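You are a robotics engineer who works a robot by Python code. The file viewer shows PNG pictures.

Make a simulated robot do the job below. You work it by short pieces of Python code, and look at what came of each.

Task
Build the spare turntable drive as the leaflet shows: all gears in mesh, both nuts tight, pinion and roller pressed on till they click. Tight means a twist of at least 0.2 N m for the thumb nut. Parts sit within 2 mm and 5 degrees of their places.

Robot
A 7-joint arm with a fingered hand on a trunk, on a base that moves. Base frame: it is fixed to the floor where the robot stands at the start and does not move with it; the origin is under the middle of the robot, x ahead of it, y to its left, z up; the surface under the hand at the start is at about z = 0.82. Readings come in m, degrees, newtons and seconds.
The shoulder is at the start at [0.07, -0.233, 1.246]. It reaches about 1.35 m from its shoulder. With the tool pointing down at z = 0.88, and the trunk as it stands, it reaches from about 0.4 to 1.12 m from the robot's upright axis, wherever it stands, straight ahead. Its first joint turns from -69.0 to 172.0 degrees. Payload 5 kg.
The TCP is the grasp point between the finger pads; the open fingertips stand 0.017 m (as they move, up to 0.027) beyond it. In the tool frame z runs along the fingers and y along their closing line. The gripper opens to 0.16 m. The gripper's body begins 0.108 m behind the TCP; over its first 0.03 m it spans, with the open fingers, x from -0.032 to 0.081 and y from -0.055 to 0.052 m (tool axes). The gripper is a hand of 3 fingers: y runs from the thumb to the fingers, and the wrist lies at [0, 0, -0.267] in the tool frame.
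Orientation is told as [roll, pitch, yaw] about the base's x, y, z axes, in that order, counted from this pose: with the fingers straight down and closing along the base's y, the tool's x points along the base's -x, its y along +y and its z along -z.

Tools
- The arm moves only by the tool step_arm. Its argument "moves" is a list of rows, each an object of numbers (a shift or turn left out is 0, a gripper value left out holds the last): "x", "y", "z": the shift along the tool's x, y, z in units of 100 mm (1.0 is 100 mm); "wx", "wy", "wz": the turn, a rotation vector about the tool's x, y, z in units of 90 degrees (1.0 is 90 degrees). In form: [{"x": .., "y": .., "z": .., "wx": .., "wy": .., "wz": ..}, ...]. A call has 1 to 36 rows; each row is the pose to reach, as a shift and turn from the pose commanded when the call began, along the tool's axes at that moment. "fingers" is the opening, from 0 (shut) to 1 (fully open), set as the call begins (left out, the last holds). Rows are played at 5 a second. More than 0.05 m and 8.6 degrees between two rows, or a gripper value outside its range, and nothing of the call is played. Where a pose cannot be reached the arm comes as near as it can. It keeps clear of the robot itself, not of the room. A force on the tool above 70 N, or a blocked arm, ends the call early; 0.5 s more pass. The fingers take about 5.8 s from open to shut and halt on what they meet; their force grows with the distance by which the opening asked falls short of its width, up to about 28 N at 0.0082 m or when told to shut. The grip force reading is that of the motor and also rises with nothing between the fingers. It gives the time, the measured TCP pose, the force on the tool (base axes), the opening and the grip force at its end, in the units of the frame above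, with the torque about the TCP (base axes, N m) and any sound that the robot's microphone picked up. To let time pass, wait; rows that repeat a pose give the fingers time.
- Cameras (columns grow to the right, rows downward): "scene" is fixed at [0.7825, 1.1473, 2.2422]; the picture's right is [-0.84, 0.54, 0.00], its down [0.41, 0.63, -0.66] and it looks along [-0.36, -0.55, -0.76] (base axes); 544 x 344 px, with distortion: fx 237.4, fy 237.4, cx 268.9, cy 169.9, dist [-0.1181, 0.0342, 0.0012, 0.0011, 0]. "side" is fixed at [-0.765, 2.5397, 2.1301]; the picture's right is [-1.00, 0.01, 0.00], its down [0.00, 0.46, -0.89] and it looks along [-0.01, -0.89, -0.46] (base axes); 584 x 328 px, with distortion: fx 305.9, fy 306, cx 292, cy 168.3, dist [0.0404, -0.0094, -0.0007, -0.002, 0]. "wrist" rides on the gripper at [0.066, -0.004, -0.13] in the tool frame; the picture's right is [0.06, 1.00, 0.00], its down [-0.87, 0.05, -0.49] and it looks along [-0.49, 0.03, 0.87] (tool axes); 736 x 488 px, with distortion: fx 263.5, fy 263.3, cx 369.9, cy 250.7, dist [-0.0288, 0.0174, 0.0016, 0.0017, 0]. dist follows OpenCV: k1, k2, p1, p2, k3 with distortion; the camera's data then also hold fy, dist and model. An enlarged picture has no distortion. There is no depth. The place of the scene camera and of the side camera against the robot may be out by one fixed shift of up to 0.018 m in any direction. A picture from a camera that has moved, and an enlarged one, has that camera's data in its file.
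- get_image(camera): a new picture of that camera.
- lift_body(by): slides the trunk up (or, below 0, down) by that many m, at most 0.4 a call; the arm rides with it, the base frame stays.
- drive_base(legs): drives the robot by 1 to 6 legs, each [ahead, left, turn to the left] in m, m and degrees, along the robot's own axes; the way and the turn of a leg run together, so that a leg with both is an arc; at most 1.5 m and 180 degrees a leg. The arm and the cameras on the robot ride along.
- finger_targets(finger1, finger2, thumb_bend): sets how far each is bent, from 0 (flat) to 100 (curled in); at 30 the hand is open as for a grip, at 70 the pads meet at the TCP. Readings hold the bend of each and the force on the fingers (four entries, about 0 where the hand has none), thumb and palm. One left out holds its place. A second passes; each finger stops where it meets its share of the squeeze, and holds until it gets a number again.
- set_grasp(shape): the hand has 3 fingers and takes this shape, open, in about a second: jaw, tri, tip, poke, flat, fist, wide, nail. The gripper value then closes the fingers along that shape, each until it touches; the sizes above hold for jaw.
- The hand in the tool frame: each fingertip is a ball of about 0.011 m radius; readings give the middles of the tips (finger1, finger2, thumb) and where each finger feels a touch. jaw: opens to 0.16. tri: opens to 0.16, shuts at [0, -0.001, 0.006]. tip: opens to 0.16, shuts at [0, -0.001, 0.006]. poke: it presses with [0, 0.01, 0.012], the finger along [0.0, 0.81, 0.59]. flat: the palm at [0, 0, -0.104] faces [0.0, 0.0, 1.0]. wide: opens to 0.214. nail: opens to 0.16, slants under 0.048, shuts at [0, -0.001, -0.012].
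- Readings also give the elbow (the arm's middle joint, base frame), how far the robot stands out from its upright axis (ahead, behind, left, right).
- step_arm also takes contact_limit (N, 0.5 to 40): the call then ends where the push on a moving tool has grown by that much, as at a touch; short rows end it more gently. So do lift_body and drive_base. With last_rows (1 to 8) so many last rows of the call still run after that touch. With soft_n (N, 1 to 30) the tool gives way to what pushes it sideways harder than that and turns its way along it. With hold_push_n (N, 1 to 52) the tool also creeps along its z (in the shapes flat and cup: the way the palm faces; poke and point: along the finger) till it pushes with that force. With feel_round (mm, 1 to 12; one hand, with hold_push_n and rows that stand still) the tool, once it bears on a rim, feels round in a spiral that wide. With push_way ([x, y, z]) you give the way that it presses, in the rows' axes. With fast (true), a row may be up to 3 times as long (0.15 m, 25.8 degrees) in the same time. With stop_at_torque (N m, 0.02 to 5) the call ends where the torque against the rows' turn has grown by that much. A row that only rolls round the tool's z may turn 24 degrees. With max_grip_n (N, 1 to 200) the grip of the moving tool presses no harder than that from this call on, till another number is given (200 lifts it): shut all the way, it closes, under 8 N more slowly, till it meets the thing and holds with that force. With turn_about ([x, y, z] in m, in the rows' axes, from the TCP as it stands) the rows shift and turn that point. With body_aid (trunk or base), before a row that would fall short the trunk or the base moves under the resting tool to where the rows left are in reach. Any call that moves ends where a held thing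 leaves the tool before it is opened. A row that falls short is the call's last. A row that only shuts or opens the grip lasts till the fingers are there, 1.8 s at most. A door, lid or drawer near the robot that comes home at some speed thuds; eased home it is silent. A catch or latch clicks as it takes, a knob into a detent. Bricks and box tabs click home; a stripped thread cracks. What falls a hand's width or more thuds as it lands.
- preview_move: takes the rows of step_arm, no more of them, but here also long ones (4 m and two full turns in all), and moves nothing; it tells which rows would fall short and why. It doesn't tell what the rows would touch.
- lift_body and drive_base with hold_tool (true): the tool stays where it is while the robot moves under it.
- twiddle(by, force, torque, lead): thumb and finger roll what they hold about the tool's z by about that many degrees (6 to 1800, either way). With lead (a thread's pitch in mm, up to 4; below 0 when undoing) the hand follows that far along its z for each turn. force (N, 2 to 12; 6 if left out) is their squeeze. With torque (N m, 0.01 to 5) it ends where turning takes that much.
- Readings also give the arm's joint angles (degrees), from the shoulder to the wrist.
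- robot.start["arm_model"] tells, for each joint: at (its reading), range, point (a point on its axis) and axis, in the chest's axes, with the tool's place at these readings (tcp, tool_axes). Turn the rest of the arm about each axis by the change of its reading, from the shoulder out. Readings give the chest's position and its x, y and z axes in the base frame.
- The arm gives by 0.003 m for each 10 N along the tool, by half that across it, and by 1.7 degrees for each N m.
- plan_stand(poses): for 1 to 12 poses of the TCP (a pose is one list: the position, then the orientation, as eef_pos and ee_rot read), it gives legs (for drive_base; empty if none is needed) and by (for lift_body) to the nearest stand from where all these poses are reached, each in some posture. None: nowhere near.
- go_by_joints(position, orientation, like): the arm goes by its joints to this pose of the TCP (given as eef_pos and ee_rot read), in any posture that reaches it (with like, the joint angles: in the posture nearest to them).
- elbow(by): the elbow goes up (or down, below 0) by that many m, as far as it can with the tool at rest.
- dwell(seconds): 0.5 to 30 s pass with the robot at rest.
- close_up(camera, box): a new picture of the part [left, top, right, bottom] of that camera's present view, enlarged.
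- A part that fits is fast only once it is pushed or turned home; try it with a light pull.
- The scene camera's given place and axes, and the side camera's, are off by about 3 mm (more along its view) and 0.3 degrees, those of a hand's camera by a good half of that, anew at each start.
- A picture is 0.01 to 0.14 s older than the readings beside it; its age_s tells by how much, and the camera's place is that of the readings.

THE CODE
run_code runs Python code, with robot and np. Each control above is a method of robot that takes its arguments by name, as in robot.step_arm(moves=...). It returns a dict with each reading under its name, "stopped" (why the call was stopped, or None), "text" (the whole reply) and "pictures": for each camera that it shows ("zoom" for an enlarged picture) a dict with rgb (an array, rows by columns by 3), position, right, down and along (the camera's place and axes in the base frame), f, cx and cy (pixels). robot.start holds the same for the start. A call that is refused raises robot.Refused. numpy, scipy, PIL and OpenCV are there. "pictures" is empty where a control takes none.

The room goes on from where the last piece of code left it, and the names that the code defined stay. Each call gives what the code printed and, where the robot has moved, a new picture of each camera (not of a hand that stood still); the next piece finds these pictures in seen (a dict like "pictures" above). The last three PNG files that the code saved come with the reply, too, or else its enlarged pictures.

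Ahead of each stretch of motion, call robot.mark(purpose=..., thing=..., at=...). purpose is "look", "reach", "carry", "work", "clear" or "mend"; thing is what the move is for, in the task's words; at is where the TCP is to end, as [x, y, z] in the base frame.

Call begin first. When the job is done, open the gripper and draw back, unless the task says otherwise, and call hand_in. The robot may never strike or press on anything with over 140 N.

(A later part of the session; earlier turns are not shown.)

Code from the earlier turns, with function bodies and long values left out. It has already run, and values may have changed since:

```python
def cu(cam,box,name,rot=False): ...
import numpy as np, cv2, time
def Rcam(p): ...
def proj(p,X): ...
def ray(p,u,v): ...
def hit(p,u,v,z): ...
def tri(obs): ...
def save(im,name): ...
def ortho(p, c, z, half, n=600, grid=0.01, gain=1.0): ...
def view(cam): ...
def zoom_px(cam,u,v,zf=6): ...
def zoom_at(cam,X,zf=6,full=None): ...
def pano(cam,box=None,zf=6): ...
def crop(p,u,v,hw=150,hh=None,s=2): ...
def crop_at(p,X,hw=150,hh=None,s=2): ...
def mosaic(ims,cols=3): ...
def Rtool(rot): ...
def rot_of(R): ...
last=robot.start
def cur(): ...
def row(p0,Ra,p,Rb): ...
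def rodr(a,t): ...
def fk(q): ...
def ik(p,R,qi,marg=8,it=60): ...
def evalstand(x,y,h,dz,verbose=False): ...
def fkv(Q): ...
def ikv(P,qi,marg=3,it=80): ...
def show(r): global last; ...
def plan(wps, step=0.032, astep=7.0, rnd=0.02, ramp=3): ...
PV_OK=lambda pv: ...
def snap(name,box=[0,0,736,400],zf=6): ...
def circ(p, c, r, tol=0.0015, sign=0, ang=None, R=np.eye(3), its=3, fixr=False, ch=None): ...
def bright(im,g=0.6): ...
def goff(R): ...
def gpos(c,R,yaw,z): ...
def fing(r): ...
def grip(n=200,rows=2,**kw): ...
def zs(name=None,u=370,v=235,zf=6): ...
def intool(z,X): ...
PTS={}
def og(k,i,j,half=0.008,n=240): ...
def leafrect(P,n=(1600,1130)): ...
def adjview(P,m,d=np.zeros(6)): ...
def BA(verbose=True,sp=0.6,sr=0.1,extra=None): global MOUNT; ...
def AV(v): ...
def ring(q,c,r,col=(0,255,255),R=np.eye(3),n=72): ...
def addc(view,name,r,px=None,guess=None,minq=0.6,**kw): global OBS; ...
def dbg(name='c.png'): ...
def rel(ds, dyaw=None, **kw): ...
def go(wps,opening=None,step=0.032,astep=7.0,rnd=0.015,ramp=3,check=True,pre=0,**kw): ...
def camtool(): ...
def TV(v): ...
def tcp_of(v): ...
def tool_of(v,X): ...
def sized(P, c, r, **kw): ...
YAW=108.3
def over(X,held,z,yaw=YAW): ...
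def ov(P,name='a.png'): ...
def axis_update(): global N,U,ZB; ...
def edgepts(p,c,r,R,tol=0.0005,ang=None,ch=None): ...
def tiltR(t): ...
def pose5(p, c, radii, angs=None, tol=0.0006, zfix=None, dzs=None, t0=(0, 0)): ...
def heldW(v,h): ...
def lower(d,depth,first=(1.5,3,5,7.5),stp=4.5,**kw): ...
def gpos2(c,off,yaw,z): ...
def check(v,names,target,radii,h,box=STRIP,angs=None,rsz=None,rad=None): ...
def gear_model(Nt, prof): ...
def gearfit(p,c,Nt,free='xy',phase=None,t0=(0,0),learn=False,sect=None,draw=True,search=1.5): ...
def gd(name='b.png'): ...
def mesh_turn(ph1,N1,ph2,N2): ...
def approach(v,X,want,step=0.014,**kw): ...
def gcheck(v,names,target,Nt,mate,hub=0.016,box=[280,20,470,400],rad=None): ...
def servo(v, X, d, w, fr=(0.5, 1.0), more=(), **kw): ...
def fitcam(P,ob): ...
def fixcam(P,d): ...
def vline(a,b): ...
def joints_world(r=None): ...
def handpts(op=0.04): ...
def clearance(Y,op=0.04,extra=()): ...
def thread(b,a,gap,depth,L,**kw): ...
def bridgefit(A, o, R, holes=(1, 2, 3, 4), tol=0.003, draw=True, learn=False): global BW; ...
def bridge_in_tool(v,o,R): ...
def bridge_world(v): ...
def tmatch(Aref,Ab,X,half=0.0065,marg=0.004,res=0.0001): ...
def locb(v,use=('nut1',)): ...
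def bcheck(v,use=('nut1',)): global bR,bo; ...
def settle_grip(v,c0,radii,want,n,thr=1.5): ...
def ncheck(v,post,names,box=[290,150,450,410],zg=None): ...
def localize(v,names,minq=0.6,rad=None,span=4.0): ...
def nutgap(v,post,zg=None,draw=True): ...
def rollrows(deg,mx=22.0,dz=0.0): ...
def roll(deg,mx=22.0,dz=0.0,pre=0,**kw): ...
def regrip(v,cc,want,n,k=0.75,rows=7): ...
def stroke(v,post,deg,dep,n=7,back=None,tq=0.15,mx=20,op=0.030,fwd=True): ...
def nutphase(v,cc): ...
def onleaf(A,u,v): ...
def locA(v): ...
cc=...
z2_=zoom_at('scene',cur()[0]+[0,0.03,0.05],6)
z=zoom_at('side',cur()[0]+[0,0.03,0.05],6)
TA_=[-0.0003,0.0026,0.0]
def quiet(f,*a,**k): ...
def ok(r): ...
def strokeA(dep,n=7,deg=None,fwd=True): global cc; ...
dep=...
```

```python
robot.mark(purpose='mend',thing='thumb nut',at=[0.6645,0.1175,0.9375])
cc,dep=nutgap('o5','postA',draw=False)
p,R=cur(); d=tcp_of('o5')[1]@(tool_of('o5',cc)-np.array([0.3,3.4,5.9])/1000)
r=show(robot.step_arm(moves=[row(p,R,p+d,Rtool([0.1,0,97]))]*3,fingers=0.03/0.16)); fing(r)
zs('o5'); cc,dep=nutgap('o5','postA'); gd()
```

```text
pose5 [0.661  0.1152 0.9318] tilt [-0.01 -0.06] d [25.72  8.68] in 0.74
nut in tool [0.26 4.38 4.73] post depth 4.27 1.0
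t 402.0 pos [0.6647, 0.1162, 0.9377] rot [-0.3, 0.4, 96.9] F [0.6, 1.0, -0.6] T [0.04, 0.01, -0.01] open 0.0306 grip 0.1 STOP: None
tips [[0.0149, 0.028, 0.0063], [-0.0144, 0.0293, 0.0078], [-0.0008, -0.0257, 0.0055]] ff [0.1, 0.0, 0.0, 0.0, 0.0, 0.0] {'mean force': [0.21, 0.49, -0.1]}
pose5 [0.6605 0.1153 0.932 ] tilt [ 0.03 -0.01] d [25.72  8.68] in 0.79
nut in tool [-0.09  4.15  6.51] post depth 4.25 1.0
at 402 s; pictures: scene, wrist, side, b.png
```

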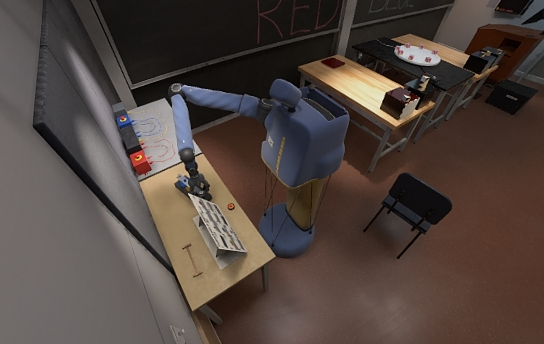

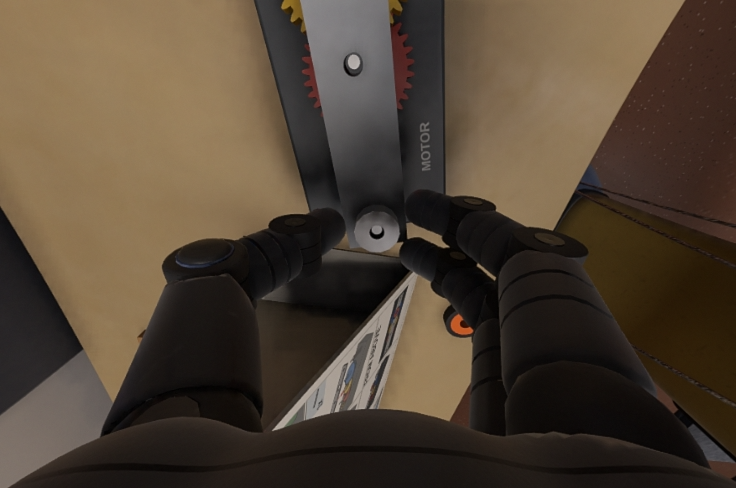

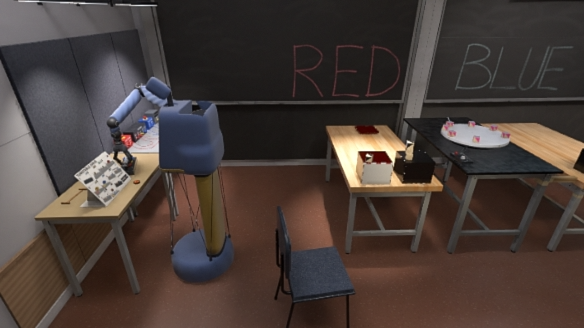

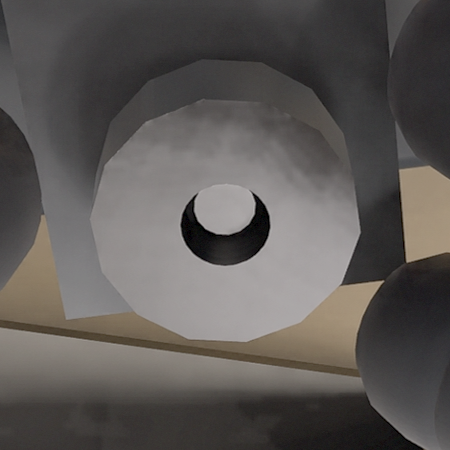

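```python
robot.mark(purpose='work',thing='thumb nut',at=[0.6625,0.115,0.937])
r=grip(10,2)
assert all(t is not None and t[2]<0.012 for t in r['touch'])
r=roll(82,mx=12,dz=0.4,turn_about=TA_,stop_at_torque=0.15)
zs('o5'); cc,dep=nutgap('o5','postA'); nutphase('o5',cc); gd()
```

```text
t 403.3 pos [0.6648, 0.1164, 0.9374] rot [-0.3, 0.4, 96.9] F [0.4, 0.2, 0.3] T [0.02, -0.01, 0.02] open 0.0142 grip 7.9 STOP: None
tips [[0.0154, 0.0192, 0.0054], [-0.0149, 0.0181, 0.0071], [-0.0005, -0.0177, 0.0047]] ff [1.9, 4.0, 0.0, 0.1, 6.7, 0.1] {'mean force': [0.19, 0.13, 0.12], 'touch': [[0.0076, 0.0131, 0.0051], [-0.0101, 0.0114, 0.0074], [0.0025, -0.0093, 0.0055]]}
t 405.3 pos [0.663, 0.1128, 0.9361] rot [-0.3, 0.0, 14.6] F [0.3, -3.9, 0.7] T [-0.03, 0.0, 0.04] open 0.0146 grip 9.7 STOP: None
tips [[0.015, 0.0176, 0.0055], [-0.0143, 0.0166, 0.0058], [-0.0005, -0.0177, 0.0047]] ff [3.2, 4.6, 0.1, 0.0, 10.9, 0.1] {'touch': [[0.0081, 0.0115, 0.007], [-0.0105, 0.0104, 0.0053], [0.0015, -0.0092, 0.0053]]}
   q [104.7, 41.6, -119.2, 122.4, -68.3, -1.2, 62.9]
pose5 [0.6603 0.1159 0.931 ] tilt [-0.06  0.04] d [25.72  8.7 ] in 0.71
nut in tool [0.27 3.67 5.8 ] post depth 4.015 1.0
sides 14 phase 0.5 in hand 11.6 q 0.59
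at 405 s; pictures: scene, wrist, side, b.png
```

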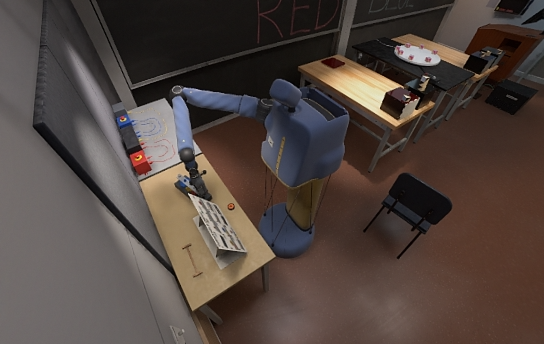

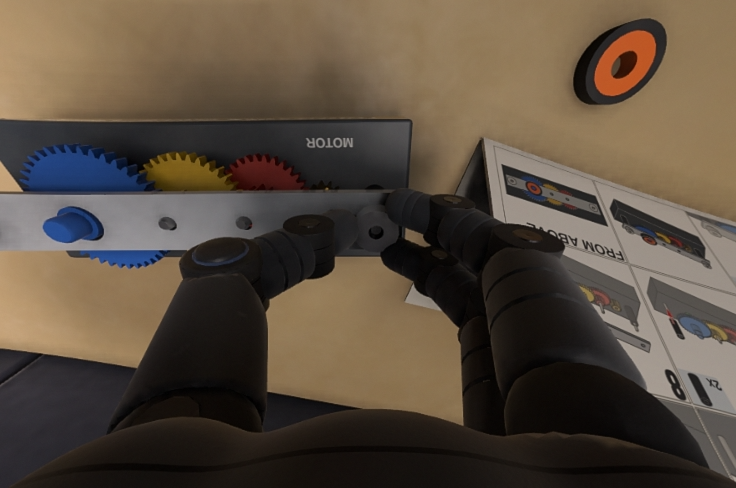

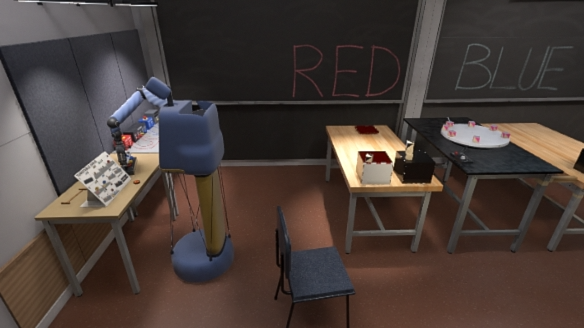

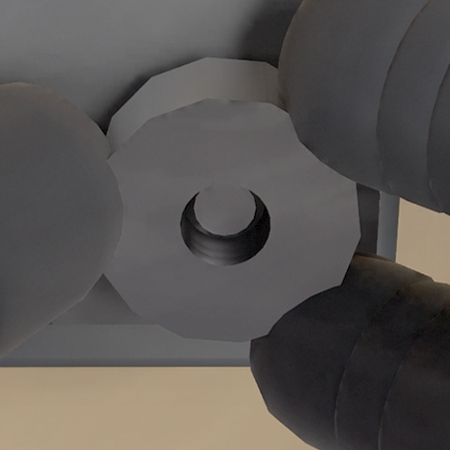

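```python
ok(roll(-122,mx=22,dz=-0.3,pre=1,opening=0.028,turn_about=TA_))
zs('o6'); cc,_=nutgap('o6','postA',draw=False); nutphase('o6',cc); tt=tool_of('o6',cc); d=tcp_of('o6')[1]@(tt-np.array([0.3,3.2,5.8])/1000)*1000; print(d)
r=rel([d*0.6]*8,opening=0.0,max_grip_n=25) if (np.linalg.norm(d)>1.8 or abs(d[2])>0.8) else grip(25,2)
assert all(t is not None and t[2]<0.012 for t in r['touch'])
r=roll(122,mx=5,dz=0.2,turn_about=[-0.0003,0.0022,0],stop_at_torque=0.35); print(r['text'])
zs('o7'); cc,dep=nutgap('o7','postA'); nutphase('o7',cc); gd()
```

```text
t 408.8 pos [0.6635, 0.1168, 0.9376] rot [-0.1, 0.2, 136.8] F [-0.1, 0.3, -0.4] T [-0.03, 0.01, 0.02] open 0.0285 grip 0.0 STOP: None
tips [[0.0153, 0.0247, 0.0062], [-0.0149, 0.0254, 0.0064], [-0.0004, -0.0257, 0.005]] ff [0.0, 0.1, 0.0, 0.1, 0.0, 0.0] {}
   q [109.5, 38.9, -126.1, 122.6, -62.4, 0.1, -58.1]
pose5 [0.6612 0.1151 0.93  ] tilt [-0.02 -0.14] d [25.72  8.67] in 0.83
nut in tool [-0.21  3.51  6.3 ] post depth 3.97 1.0
sides 14 phase 0.25 in hand 17.7 q 1.0
[-0.5802  0.1188 -0.4994]
t 410.1 pos [0.664, 0.1175, 0.9368] rot [-0.1, 0.2, 136.6] F [0.7, -0.2, -0.9] T [-0.02, 0.05, 0.03] open 0.0169 grip 17.9 STOP: None
tips [[0.0145, 0.0168, 0.0048], [-0.0152, 0.0178, 0.0062], [0.0002, -0.0182, 0.004]] ff [5.9, 8.7, 0.0, 0.0, 15.3, 0.0] {'mean force': [-0.05, -0.04, 0.12], 'touch': [[0.0074, 0.0126, 0.0053], [-0.0098, 0.0126, 0.0058], [-0.0001, -0.0099, 0.0042]]}
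t 416.8 pos [0.6603, 0.1131, 0.9357] rot [-0.2, 0.1, 15.0] F [-6.8, -6.0, -0.9] T [-0.01, 0.03, 0.28] open 0.0146 grip 25.0 STOP: None
tips [[0.0146, 0.0126, 0.0056], [-0.0152, 0.0178, 0.0062], [0.0005, -0.0177, 0.0044]] ff [19.1, 10.0, 0.0, 0.1, 22.7, 0.0] {'touch': [[0.0101, 0.0081, 0.0043], [-0.0092, 0.0121, 0.0065], [0.0011, -0.0092, 0.0039]]}
   q [104.2, 41.7, -118.6, 122.4, -68.8, -1.3, 62.4]
time: 416.8
eef_pos: [0.6603, 0.1131, 0.9357]
ee_rot: [-0.2, 0.1, 15.0]
contact_force: [-6.8, -6.0, -0.9]
wrist_torque: [-0.01, 0.03, 0.28]
opening: 0.0146
gripper_force: 25.0
shape: tip
bend: [69.0, 67.0, 66.0]
finger forces: [19.1, 10.0, 0.0, 0.1, 22.7, 0.0]
fingertips: [[0.0146, 0.0126, 0.0056], [-0.0152, 0.0178, 0.0062], [0.0005, -0.0177, 0.0044]]
touch: [[0.0101, 0.0081, 0.0043], [-0.0092, 0.0121, 0.0065], [0.0011, -0.0092, 0.0039]]
joint angles: [104.2, 41.7, -118.6, 122.4, -68.8, -1.3, 62.4]
elbow: [0.5378, -0.2592, 1.4606]
joints allow a turn about the tool's z of: [110.0, -240.0]
trunk travel left (down, up): [-0.757, 0.183]
robot x, y, heading: [0.0392, 0.3272, -0.3]
stands out: [0.684, 0.28, 0.28, 0.683]
chest position: [0.046, 0.3204, 1.367]
chest axes: [[1.0, -0.0064, -0.0038], [0.0064, 1.0, 0.0045], [0.0038, -0.0045, 1.0]]
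pose5 [0.6603 0.1167 0.9315] tilt [-0.27  0.28] d [25.72  8.67] in 0.69
nut in tool [-0.98  3.39  4.95] post depth 3.69 1.0
sides 14 phase 8.5 in hand 19.2 q 0.46
at 417 s; pictures: scene, wrist, side, b.png
```

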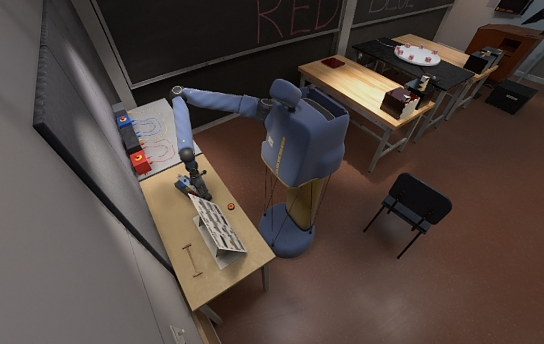

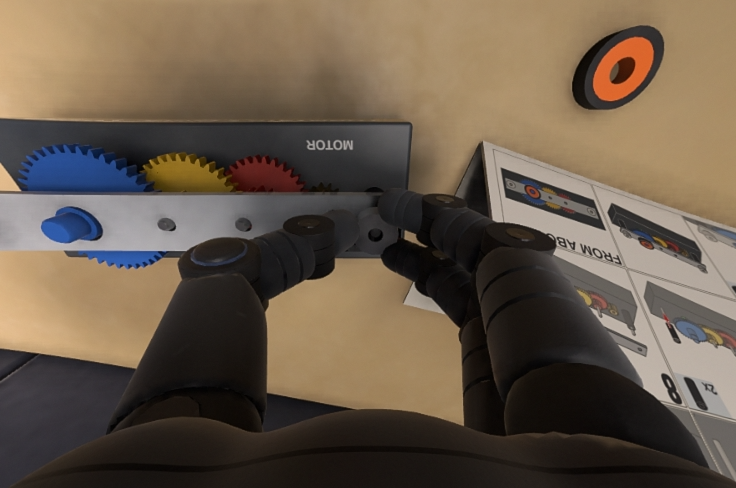

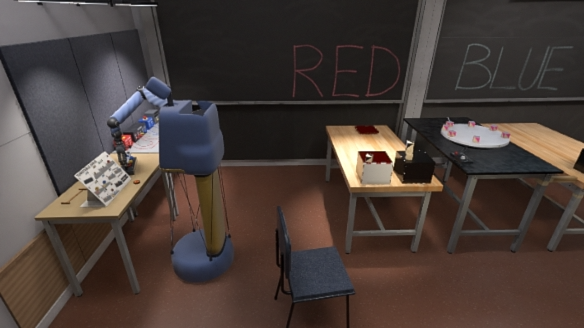

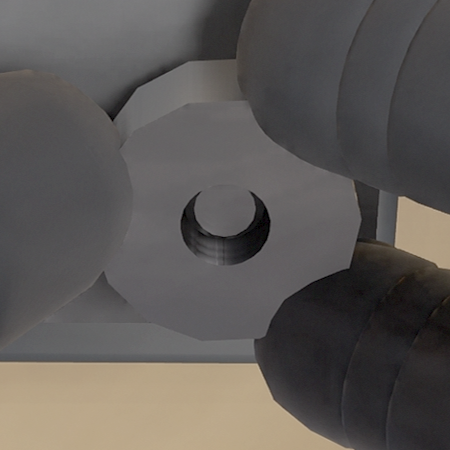

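```python
r=roll(6,mx=2.5,turn_about=[-0.0003,0.0022,0],stop_at_torque=0.12); print(r['text'].split('chest axes')[1])
zs('o8'); cc,dep=nutgap('o8','postA'); nutphase('o8',cc); gd()
Pr=snap('o8r',[555,10,680,125]); A=AV('o8r'); c_,rr,q_=circ(A,PTS['roller'],0.019,tol=0.003,ch=[-1,0,1],its=5); print(c_,rr,q_)
q=crop_at(A,c_-[0,0,0.005],330,300,1); q['rgb']=bright(q['rgb']); ring(q,c_,0.025); ring(q,c_-[0,0,0.014],0.025,(255,255,0)); ring(q,c_,0.008,n=24); save(q['rgb'],'a.png')
```

```text
t 417.8 pos [0.6598, 0.113, 0.9358] rot [-0.4, -0.1, 9.2] F [-5.8, -3.5, -0.9] T [0.0, 0.08, 0.35] open 0.0146 grip 24.7 STOP: None
tips [[0.0146, 0.0126, 0.0056], [-0.0152, 0.0178, 0.0062], [0.0005, -0.0177, 0.0044]] ff [19.2, 11.8, 0.0, 0.1, 22.5, 0.0] {'touch': [[0.0102, 0.0083, 0.0047], [-0.0103, 0.0125, 0.0058], [0.0007, -0.0086, 0.0041]]}
   q [104.3, 41.7, -118.8, 122.6, -68.7, -1.6, 68.5]
: [[1.0, -0.0062, -0.0037], [0.0063, 1.0, 0.0042], [0.0037, -0.0042, 1.0]]
pose5 [0.661  0.1167 0.9313] tilt [-0.38  0.24] d [25.72  8.69] in 0.68
nut in tool [-1.33  3.56  5.31] post depth 3.67 1.0
sides 14 phase 5.0 in hand 21.5 q 0.47
[0.5197 0.2614 0.8314] 0.0189401783629231 0.7666666666666667
at 418 s; pictures: scene, wrist, side, b.png, a.png
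```

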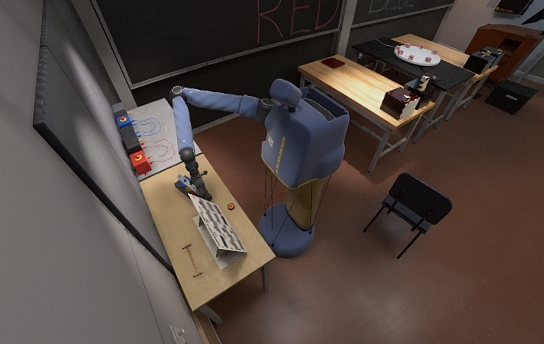

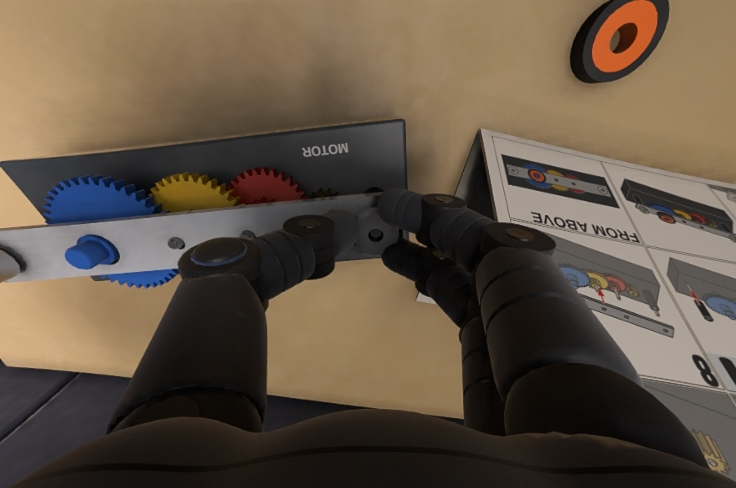

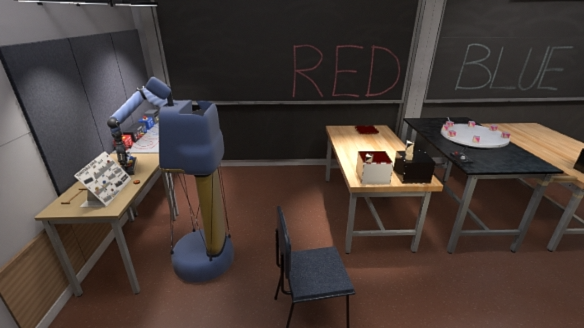

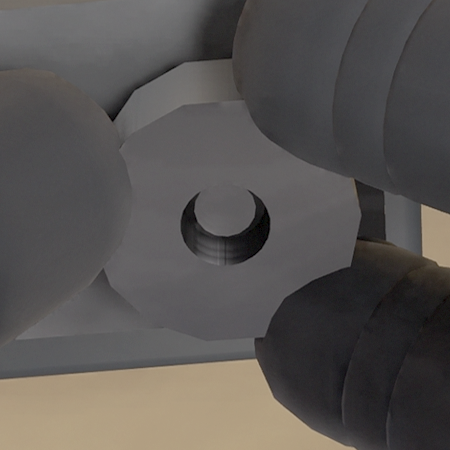

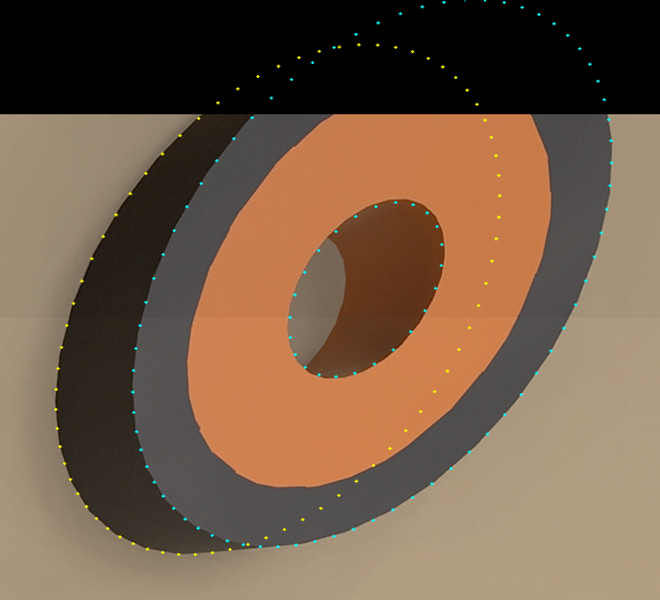

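```python
import inspect
print(cur())
```

```text
(array([0.6598, 0.113 , 0.9358]), array([[-0.9871, -0.1599,  0.0028],
       [-0.1599,  0.9871, -0.0066],
       [-0.0017, -0.007 , -1.    ]]))
at 418 s; pictures: none, as the robot has not moved
```

```python
RC=np.array([0.5192,0.2598,0.8314])
z=zoom_at('scene',np.array([0.6,0.15,0.85]),4); save(z['rgb'],'a.png')
yw=25
pre=gpos2(RC,(0.0004,0.0022),yw,0.875)
wps=[([0.657,0.112,0.962],11),([0.585,0.135,0.972],None),([pre[0],pre[1]-0.01,0.92],yw),(pre,yw)]
rows,Y=plan(wps,0.032,7,0.015,3)
for i,y in enumerate(Y):
    op=min(0.066,0.028+0.0276*0.2*(i+2)); print(y.round(3),round(op,3),end=' '); clearance([y],op)
clearance([np.r_[pre[:2],0.839,0,0,yw]],0.066)
print(robot.preview_move(moves=rows)['text'])
```

```text
[ 0.658  0.113  0.945 -0.268 -0.067  9.854] 0.039 leaflet clearance (np.float64(0.01), 0, array([-0.015 ,  0.0667, -0.042 ,  0.016 ])) wall 0.298
[ 0.651  0.114  0.958 -0.073 -0.018 11.146] 0.045 leaflet clearance (np.float64(0.014), 0, array([-0.015 ,  0.0523, -0.012 ,  0.016 ])) wall 0.305
[ 0.627  0.122  0.966 -0.001 -0.    13.031] 0.05 leaflet clearance (np.float64(0.03), 0, array([-0.015,  0.036,  0.006,  0.016])) wall 0.328
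[ 0.601  0.131  0.969  0.     0.    14.9  ] 0.056 leaflet clearance (np.float64(0.048), 0, array([-0.015 ,  0.0388,  0.006 ,  0.016 ])) wall 0.354
[ 0.58   0.146  0.966  0.     0.    16.769] 0.061 leaflet clearance (np.float64(0.063), 0, array([-0.015 ,  0.0416,  0.006 ,  0.016 ])) wall 0.375
[ 0.566  0.169  0.956  0.     0.    18.638] 0.066 leaflet clearance (np.float64(0.072), 0, array([-0.015,  0.044,  0.006,  0.016])) wall 0.389
[ 0.552  0.192  0.946  0.     0.    20.507] 0.066 leaflet clearance (np.float64(0.073), 0, array([ 0.   , -0.044,  0.006,  0.017])) wall 0.403
[ 0.539  0.215  0.935  0.     0.    22.375] 0.066 leaflet clearance (np.float64(0.07), 0, array([ 0.   , -0.044,  0.006,  0.017])) wall 0.416
[ 0.527  0.237  0.923  0.     0.    24.124] 0.066 leaflet clearance (np.float64(0.072), 0, array([ 0.   , -0.044,  0.006,  0.017])) wall 0.428
[ 0.521  0.251  0.903  0.     0.    24.94 ] 0.066 leaflet clearance (np.float64(0.066), 0, array([ 0.   , -0.044,  0.006,  0.017])) wall 0.434
[ 0.521  0.256  0.884  0.     0.    24.998] 0.066 leaflet clearance (np.float64(0.057), 0, array([ 0.   , -0.044,  0.006,  0.017])) wall 0.434
[ 0.52   0.258  0.875  0.     0.    25.   ] 0.066 leaflet clearance (np.float64(0.052), 0, array([ 0.   , -0.044,  0.006,  0.017])) wall 0.435
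leaflet clearance (np.float64(0.037), 0, array([ 0.   , -0.063, -0.012,  0.017])) wall 0.435
every row is in reach
fingertips at the last pose, as now bent (base frame): [[0.505, 0.266, 0.871], [0.53, 0.283, 0.87], [0.531, 0.244, 0.872]]
at 418 s; pictures: scene, wrist, side, a.png
```

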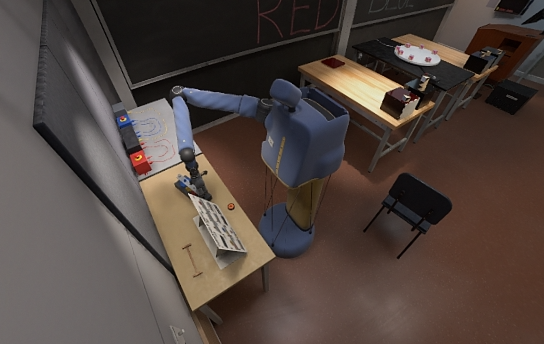

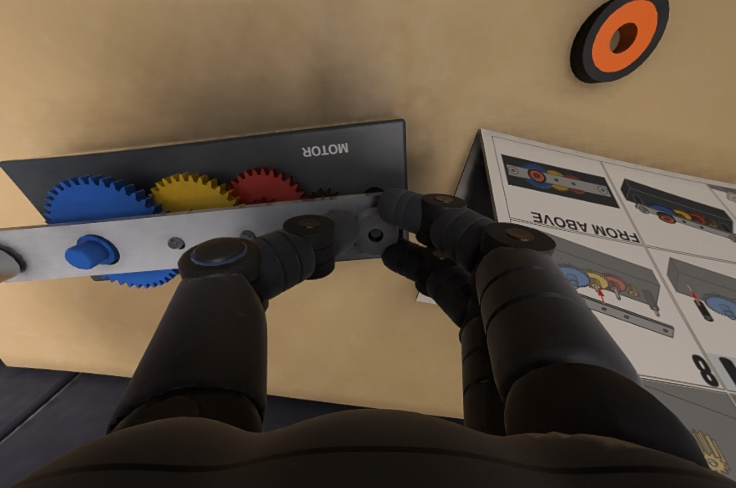

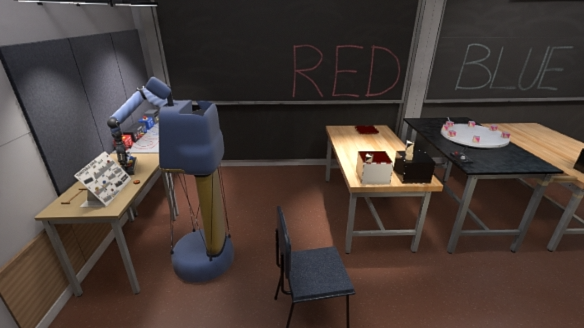

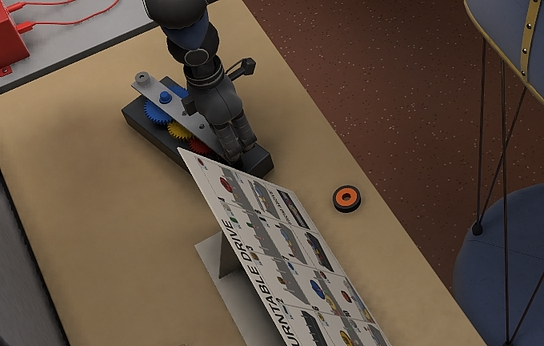

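```python
robot.mark(purpose='clear',thing='thumb nut',at=list(map(float,cur()[0])))
r=rel([[0,0,0]],opening=0.026)
assert r['stopped'] is None and max(r['finger forces'])<2
robot.mark(purpose='reach',thing='roller',at=[float(pre[0]),float(pre[1]),0.839])
wps=[([0.655,0.110,0.962],12),([0.585,0.135,0.972],None),([pre[0],pre[1]-0.01,0.92],yw),(pre,yw)]
r=go(wps,opening=0.066)
```

```text
t 419.9 pos [0.6588, 0.1123, 0.9361] rot [-0.2, 0.1, 9.8] F [0.9, -0.4, 0.7] T [-0.01, 0.01, 0.02] open 0.0261 grip 0.1 STOP: None
tips [[0.0149, 0.0189, 0.0051], [-0.0151, 0.0245, 0.0058], [0.0004, -0.0236, 0.0032]] ff [0.0, 0.5, 0.0, 0.1, 0.5, 0.1] {'mean force': [-0.34, 0.58, 1.58], 'touch': [None, [-0.0173, 0.0224, 0.0178], [-0.0017, -0.0259, 0.0184]]}
t 422.7 pos [0.5266, 0.2621, 0.8748] rot [-0.1, -0.3, 23.7] F [0.9, -0.5, -0.1] T [-0.03, 0.0, 0.0] open 0.0663 grip 0.1 STOP: None
tips [[0.015, 0.0424, 0.0063], [-0.015, 0.0444, 0.0051], [-0.0003, -0.0452, 0.004]] ff [0.0, 0.0, 0.0, 0.0, 0.1, 0.0] {}
at 423 s; pictures: scene, wrist, side
```

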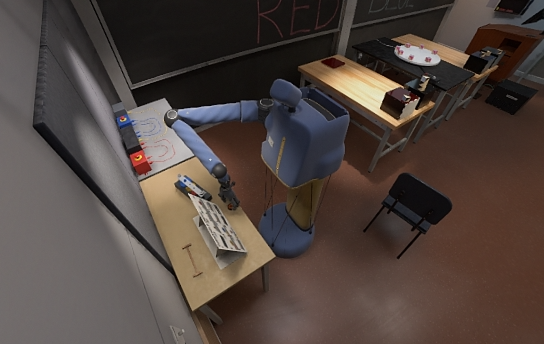

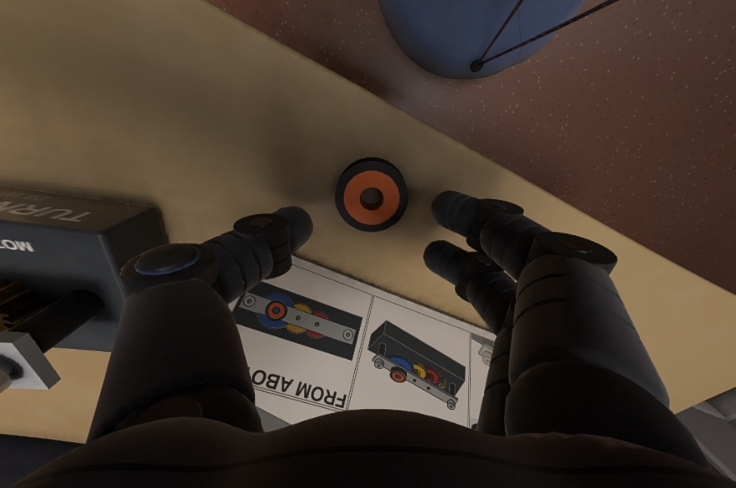

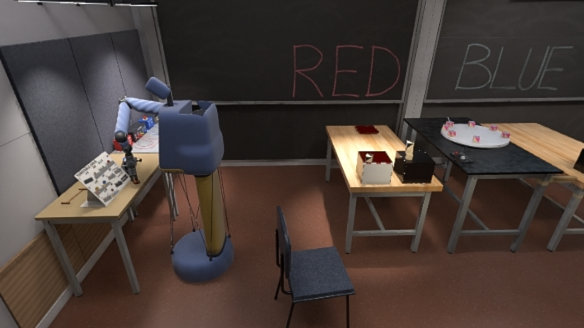

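```python
P=snap('ro0',[300,130,450,260]); A=AV('ro0')
c_,rr,q=circ(A,RC,0.019,tol=0.005,its=7,ch=[-1,0,1]); print(c_,rr,q)
cb,rb,q=circ(A,c_,0.0081,tol=0.002,its=5,ch=[1,0,-1]); print(cb,rb,q)
cc,nn=pose5(A,c_,[0.019,0.0081]); print(tool_of('ro0',cc), tool_of('ro0',c_))
save(bright(P['rgb'],0.6),'a.png')
z=zoom_px('wrist',370,350,3); save(bright(z['rgb'],0.6)[::-1,::-1].copy(),'b.png')
```

```text
[0.5178 0.2597 0.8314] 0.018954305005282463 0.975
[0.5178 0.2597 0.8314] 0.0082097301625479 1.0
pose5 [0.5179 0.2598 0.8311] tilt [-0.14 -0.03] d [38.   16.46] in 0.86
[0.0075 0.0008 0.0435] [0.0076 0.0007 0.0431]
at 423 s; pictures: a.png, b.png
```

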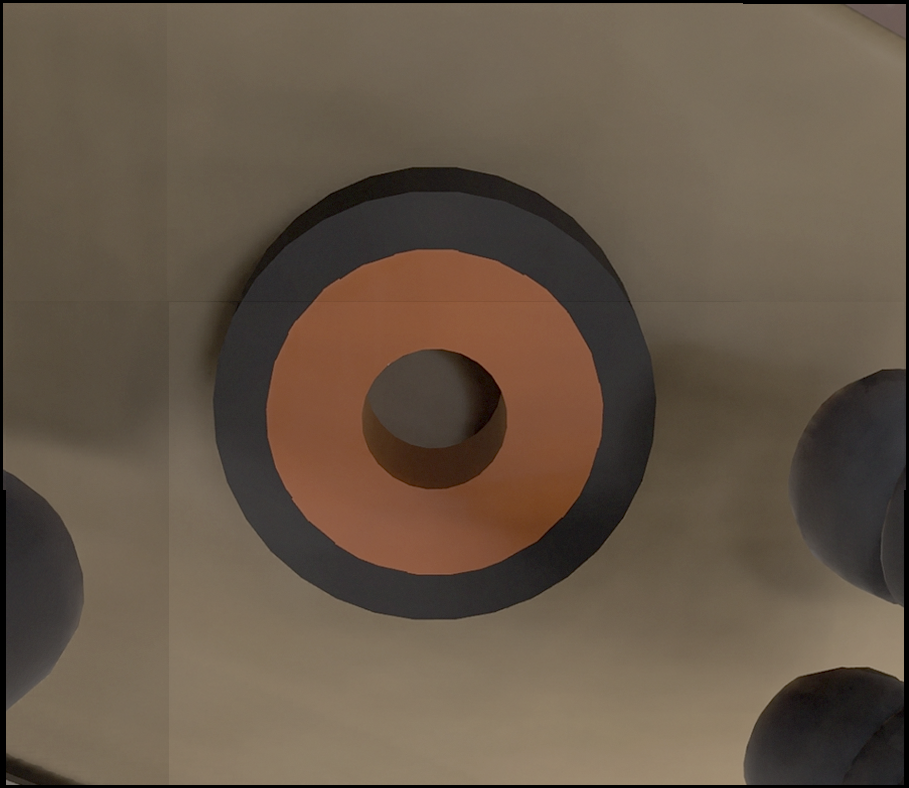

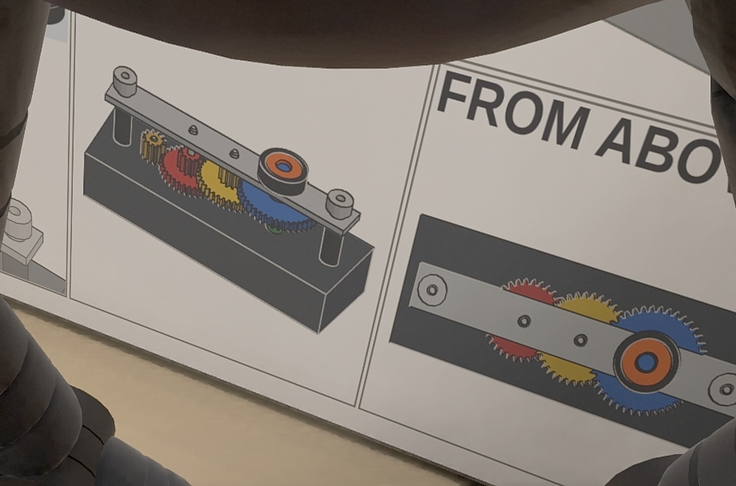

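```python
RC=(cc+c_)/2
r=approach('ro0',RC,(0.4,1.5,7.5),opening=0.060)
z=zs('ro1'); A=AV('ro1'); c_,rr,q=circ(A,RC,0.019,tol=0.005,its=7,ch=[-1,0,1]); print(c_,rr,q)
cc,nn=pose5(A,c_,[0.019,0.0082]); print(tool_of('ro1',cc), tool_of('ro1',c_))
save(bright(z['rgb'],0.6),'a.png')
```

```text
shift [ -6.0325  -3.5419 -35.8495]
t 424.2 pos [0.5209, 0.2575, 0.8394] rot [-0.1, -0.3, 23.7] F [-0.1, -0.3, -0.2] T [0.0, 0.01, -0.02] open 0.0587 grip 0.1 STOP: None
tips [[0.0147, 0.0417, 0.0075], [-0.0145, 0.0401, 0.0067], [0.0013, -0.0416, 0.0057]] ff [0.0, 0.1, 0.0, 0.0, 0.0, 0.1] {}
[0.5193 0.2608 0.8312] 0.019019505562179524 0.9916666666666667
pose5 [0.5191 0.2607 0.8316] tilt [-0.2   0.09] d [38.   16.46] in 0.85
[0.0009 0.0021 0.0084] [0.0008 0.0021 0.0087]
at 424 s; pictures: scene, wrist, side, a.png
```

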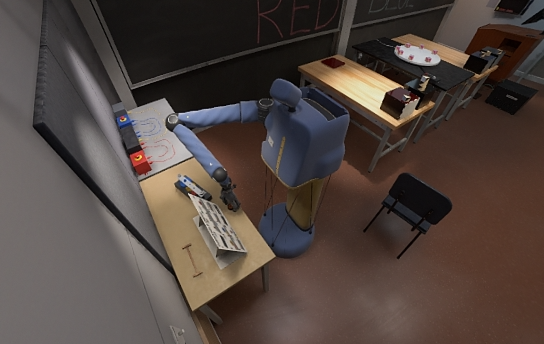

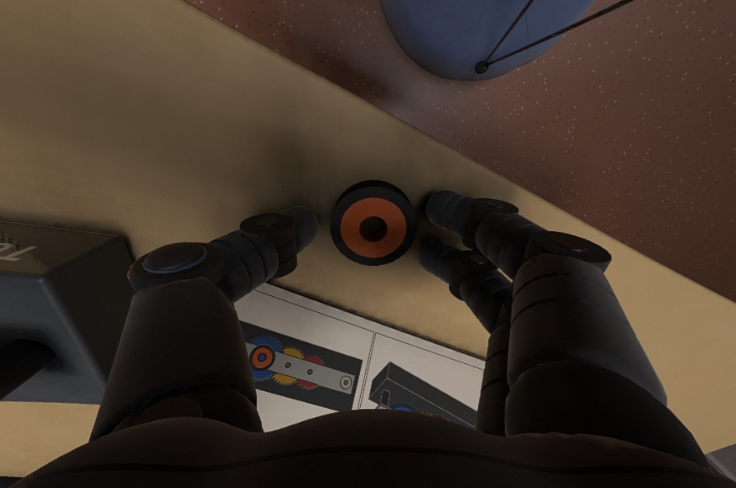

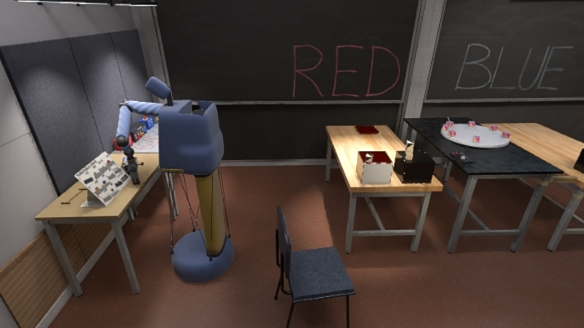

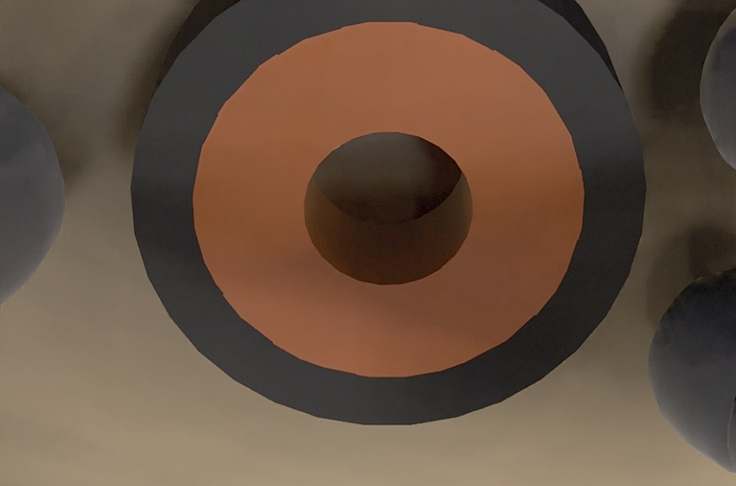

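```python
r=rel([[0,0,-1.0]]*5,opening=0.0,max_grip_n=20)
def rollerfit(v,c0,tol=0.004):
    A=AV(v); c_,rr,q=circ(A,c0,0.019,tol=tol,its=7,ch=[-1,0,1]); print(c_,rr,q)
    cc,nn=pose5(A,c_,[0.019,0.0082]); h=tool_of(v,cc); print('tool',h*1000,'n',tcp_of(v)[1].T@nn); return cc,nn,h
z=zs('ro2',372,226); cc,nn,held=rollerfit('ro2',cc)
save(bright(z['rgb'],0.6),'a.png')
```

```text
t 425.6 pos [0.5219, 0.2594, 0.839] rot [0.0, -0.3, 23.7] F [-0.6, 0.5, -0.4] T [0.05, 0.02, 0.0] open 0.0399 grip 20.1 STOP: None
tips [[0.0153, 0.031, 0.0057], [-0.0152, 0.0293, 0.0066], [0.0006, -0.0313, 0.0032]] ff [8.9, 9.1, 0.0, 0.0, 16.9, 0.1] {'mean force': [-0.4, 0.61, 1.51], 'touch': [[0.0129, 0.0231, 0.0058], [-0.0128, 0.0215, 0.0062], [0.0024, -0.0223, 0.0049]]}
[0.5188 0.2619 0.8316] 0.019062976135119893 0.9166666666666666
pose5 [0.5185 0.2618 0.8322] tilt [-0.83 -0.17] d [38.   16.46] in 0.85
tool [1.3622 3.0956 6.6312] n [-0.0118  0.0139 -0.9998]
at 426 s; pictures: scene, wrist, side, a.png
```

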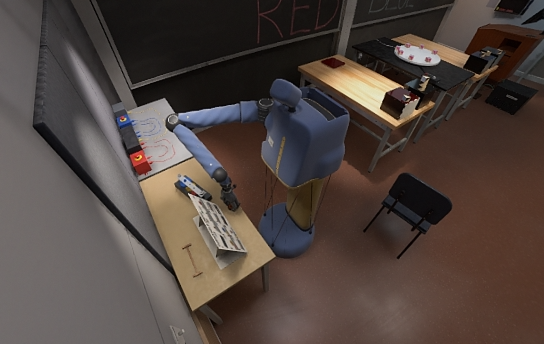

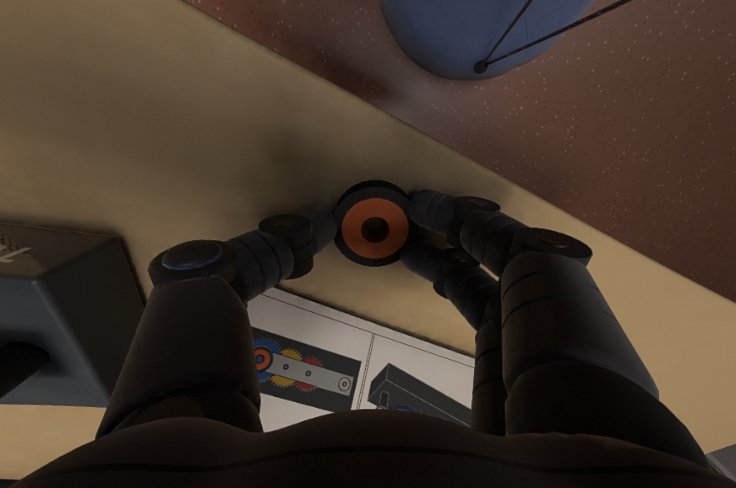

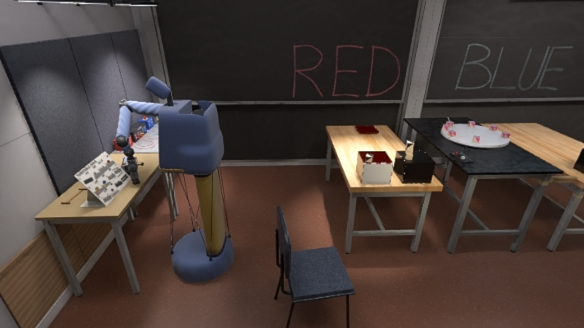

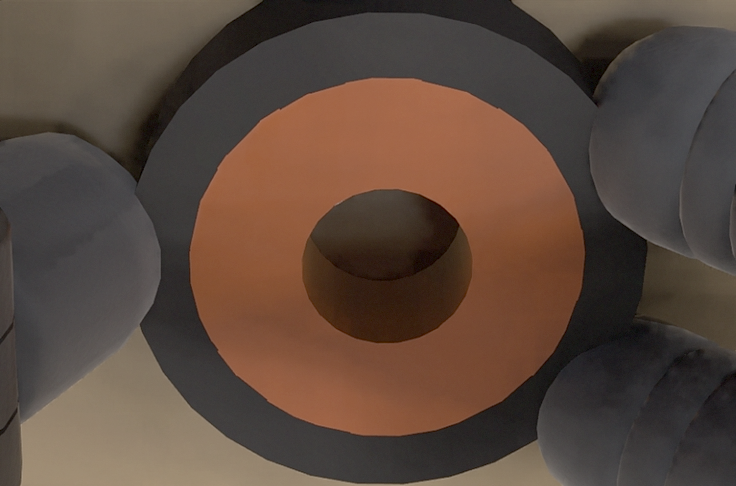

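```python
p0=cur()[0]; tgt=over(PTS['stub'],held,0.961)
wps=[(p0+[0,-0.002,0.03],26),([0.565,0.125,0.975],None),([0.705,-0.045,0.985],YAW),(tgt,YAW)]
rows,Y=plan(wps,0.03,7,0.015,3); print(Y.round(3)); cl=clearance(Y,0.045); assert cl>0.02
robot.mark(purpose='carry',thing='roller',at=[float(tgt[0]),float(tgt[1]),0.945])
r=go(wps,step=0.03)
z=zs('ro3z',372,226); P=snap('ro3',[290,60,460,400])
A=localize('ro3',['s1','s2','postB'])
cc,nn,held=rollerfit('ro3',heldW('ro3',held))
print('to stub',(PTS['stub']-cc)*1000)
save(bright(P['rgb'],0.6),'a.png')
```

```text
[[  0.522   0.258   0.848   0.     -0.211  24.503]
 [  0.523   0.254   0.865   0.     -0.067  26.579]
 [  0.529   0.237   0.885   0.     -0.002  31.662]
 [  0.536   0.215   0.903   0.     -0.     37.58 ]
 [  0.543   0.194   0.92    0.      0.     43.526]
 [  0.55    0.172   0.937   0.      0.     49.472]
 [  0.557   0.15    0.955   0.      0.     55.418]
 [  0.565   0.129   0.97    0.      0.     61.364]
 [  0.58    0.107   0.976   0.      0.     67.31 ]
 [  0.598   0.085   0.977   0.      0.     73.256]
 [  0.616   0.063   0.979   0.      0.     79.202]
 [  0.634   0.041   0.98    0.      0.     85.148]
 [  0.652   0.019   0.981   0.      0.     91.094]
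 [  0.671  -0.003   0.983   0.      0.     97.039]
 [  0.689  -0.025   0.984   0.      0.    102.929]
 [  0.706  -0.044   0.979   0.      0.    107.345]
 [  0.716  -0.054   0.968   0.      0.    108.205]
 [  0.721  -0.058   0.961   0.      0.    108.3  ]]
leaflet clearance (np.float64(0.042), 0, array([ 0.    , -0.0335,  0.006 ,  0.017 ])) wall 0.222
t 429.8 pos [0.7207, -0.0574, 0.9616] rot [-0.2, -0.1, 108.2] F [0.6, -0.9, -0.2] T [-0.04, -0.02, 0.0] open 0.0396 grip 20.2 STOP: None
tips [[0.0153, 0.031, 0.0057], [-0.0152, 0.0293, 0.0066], [0.0006, -0.0313, 0.0032]] ff [9.2, 9.1, 0.0, 0.1, 17.7, 0.1] {'touch': [[0.0134, 0.0234, 0.0064], [-0.0124, 0.0218, 0.0062], [0.0019, -0.0227, 0.0042]]}
   s1 [-0.07  0.02] 0.8   s2 [-0.02 -0.06] 1.0   postB [0.03 0.01] 0.91
 adj [-0.72  2.5   0.97  0.03  0.   -0.09] tcp [ 0.7194 -0.0564  0.9614] [ -0.3   -0.17 108.1 ]
[ 0.7169 -0.0587  0.9547] 0.018953924366344646 0.8833333333333333
pose5 [ 0.7168 -0.0587  0.9547] tilt [-0.06 -1.13] d [38.   16.45] in 0.85
tool [1.4449 3.1482 6.6548] n [-0.0102  0.0132 -0.9999]
to stub [  1.915   -1.1686 -24.9704]
at 430 s; pictures: scene, wrist, side
```

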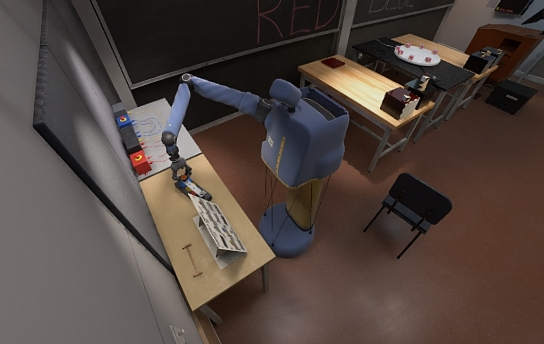

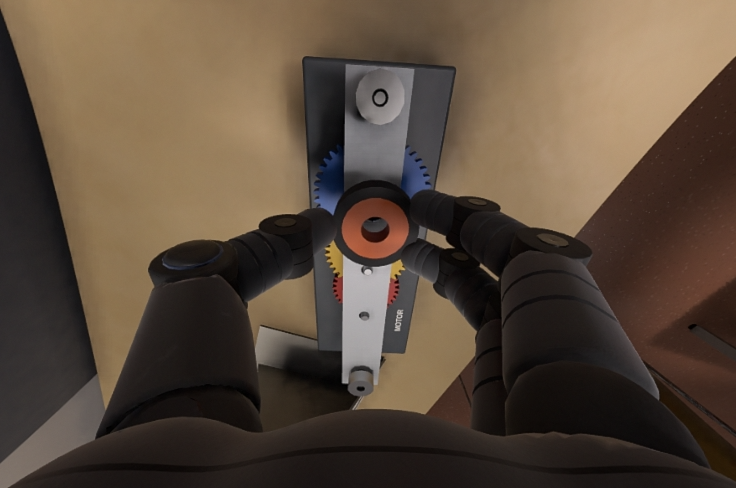

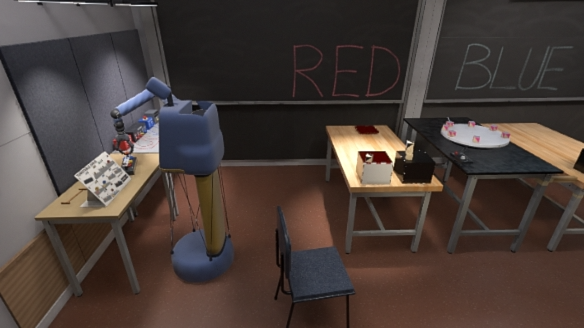

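```python
w=np.degrees(np.cross(nn,[0,0,1])); d=(PTS['stub']-cc)*1000; d[2]=-9.0; print(w,d)
r=servo('ro3',cc,d,w)
P=snap('ro4',[290,60,460,400]); A=localize('ro4',['s1','s2','postB'])
cc,nn,held=rollerfit('ro4',heldW('ro4',held))
print('to stub',(PTS['stub']-cc)*1000,'bottom',(PTS['stub']-(cc-0.014*nn))*1000)
z=zs('ro4z',372,226); save(bright(z['rgb'],0.6),'a.png')
```

```text
[ 0.0601  1.133  -0.    ] [ 1.915  -1.1686 -9.    ]
t 430.7 pos [0.7226, -0.0586, 0.9511] rot [0.6, -0.4, 108.8] F [-0.3, -0.1, -0.5] T [0.06, 0.04, 0.0] open 0.0396 grip 19.6 STOP: None
tips [[0.0153, 0.031, 0.0057], [-0.0152, 0.0293, 0.0066], [0.0006, -0.0313, 0.0032]] ff [9.1, 9.1, 0.0, 0.0, 17.8, 0.1] {'touch': [[0.0135, 0.0232, 0.0062], [-0.0122, 0.0222, 0.0056], [0.0016, -0.0218, 0.0043]]}
   s1 [ 0.01 -0.08] 0.82   s2 [ 0.   -0.04] 0.88   postB [0.03 0.01] 0.93
 adj [-0.7   1.49  1.08  0.02  0.   -0.09] tcp [ 0.7218 -0.0575  0.9521] [  0.56  -0.18 108.54]
[ 0.7193 -0.0598  0.9454] 0.018962196848641765 0.9666666666666667
pose5 [ 0.7192 -0.0598  0.9454] tilt [-0.22 -0.27] d [38.   16.45] in 0.84
tool [1.4348 3.1503 6.6999] n [-0.0084  0.0131 -0.9999]
to stub [ -0.4974  -0.0209 -15.6605] bottom [-0.5642  0.0333 -1.6608]
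at 431 s; pictures: scene, wrist, side, a.png
```

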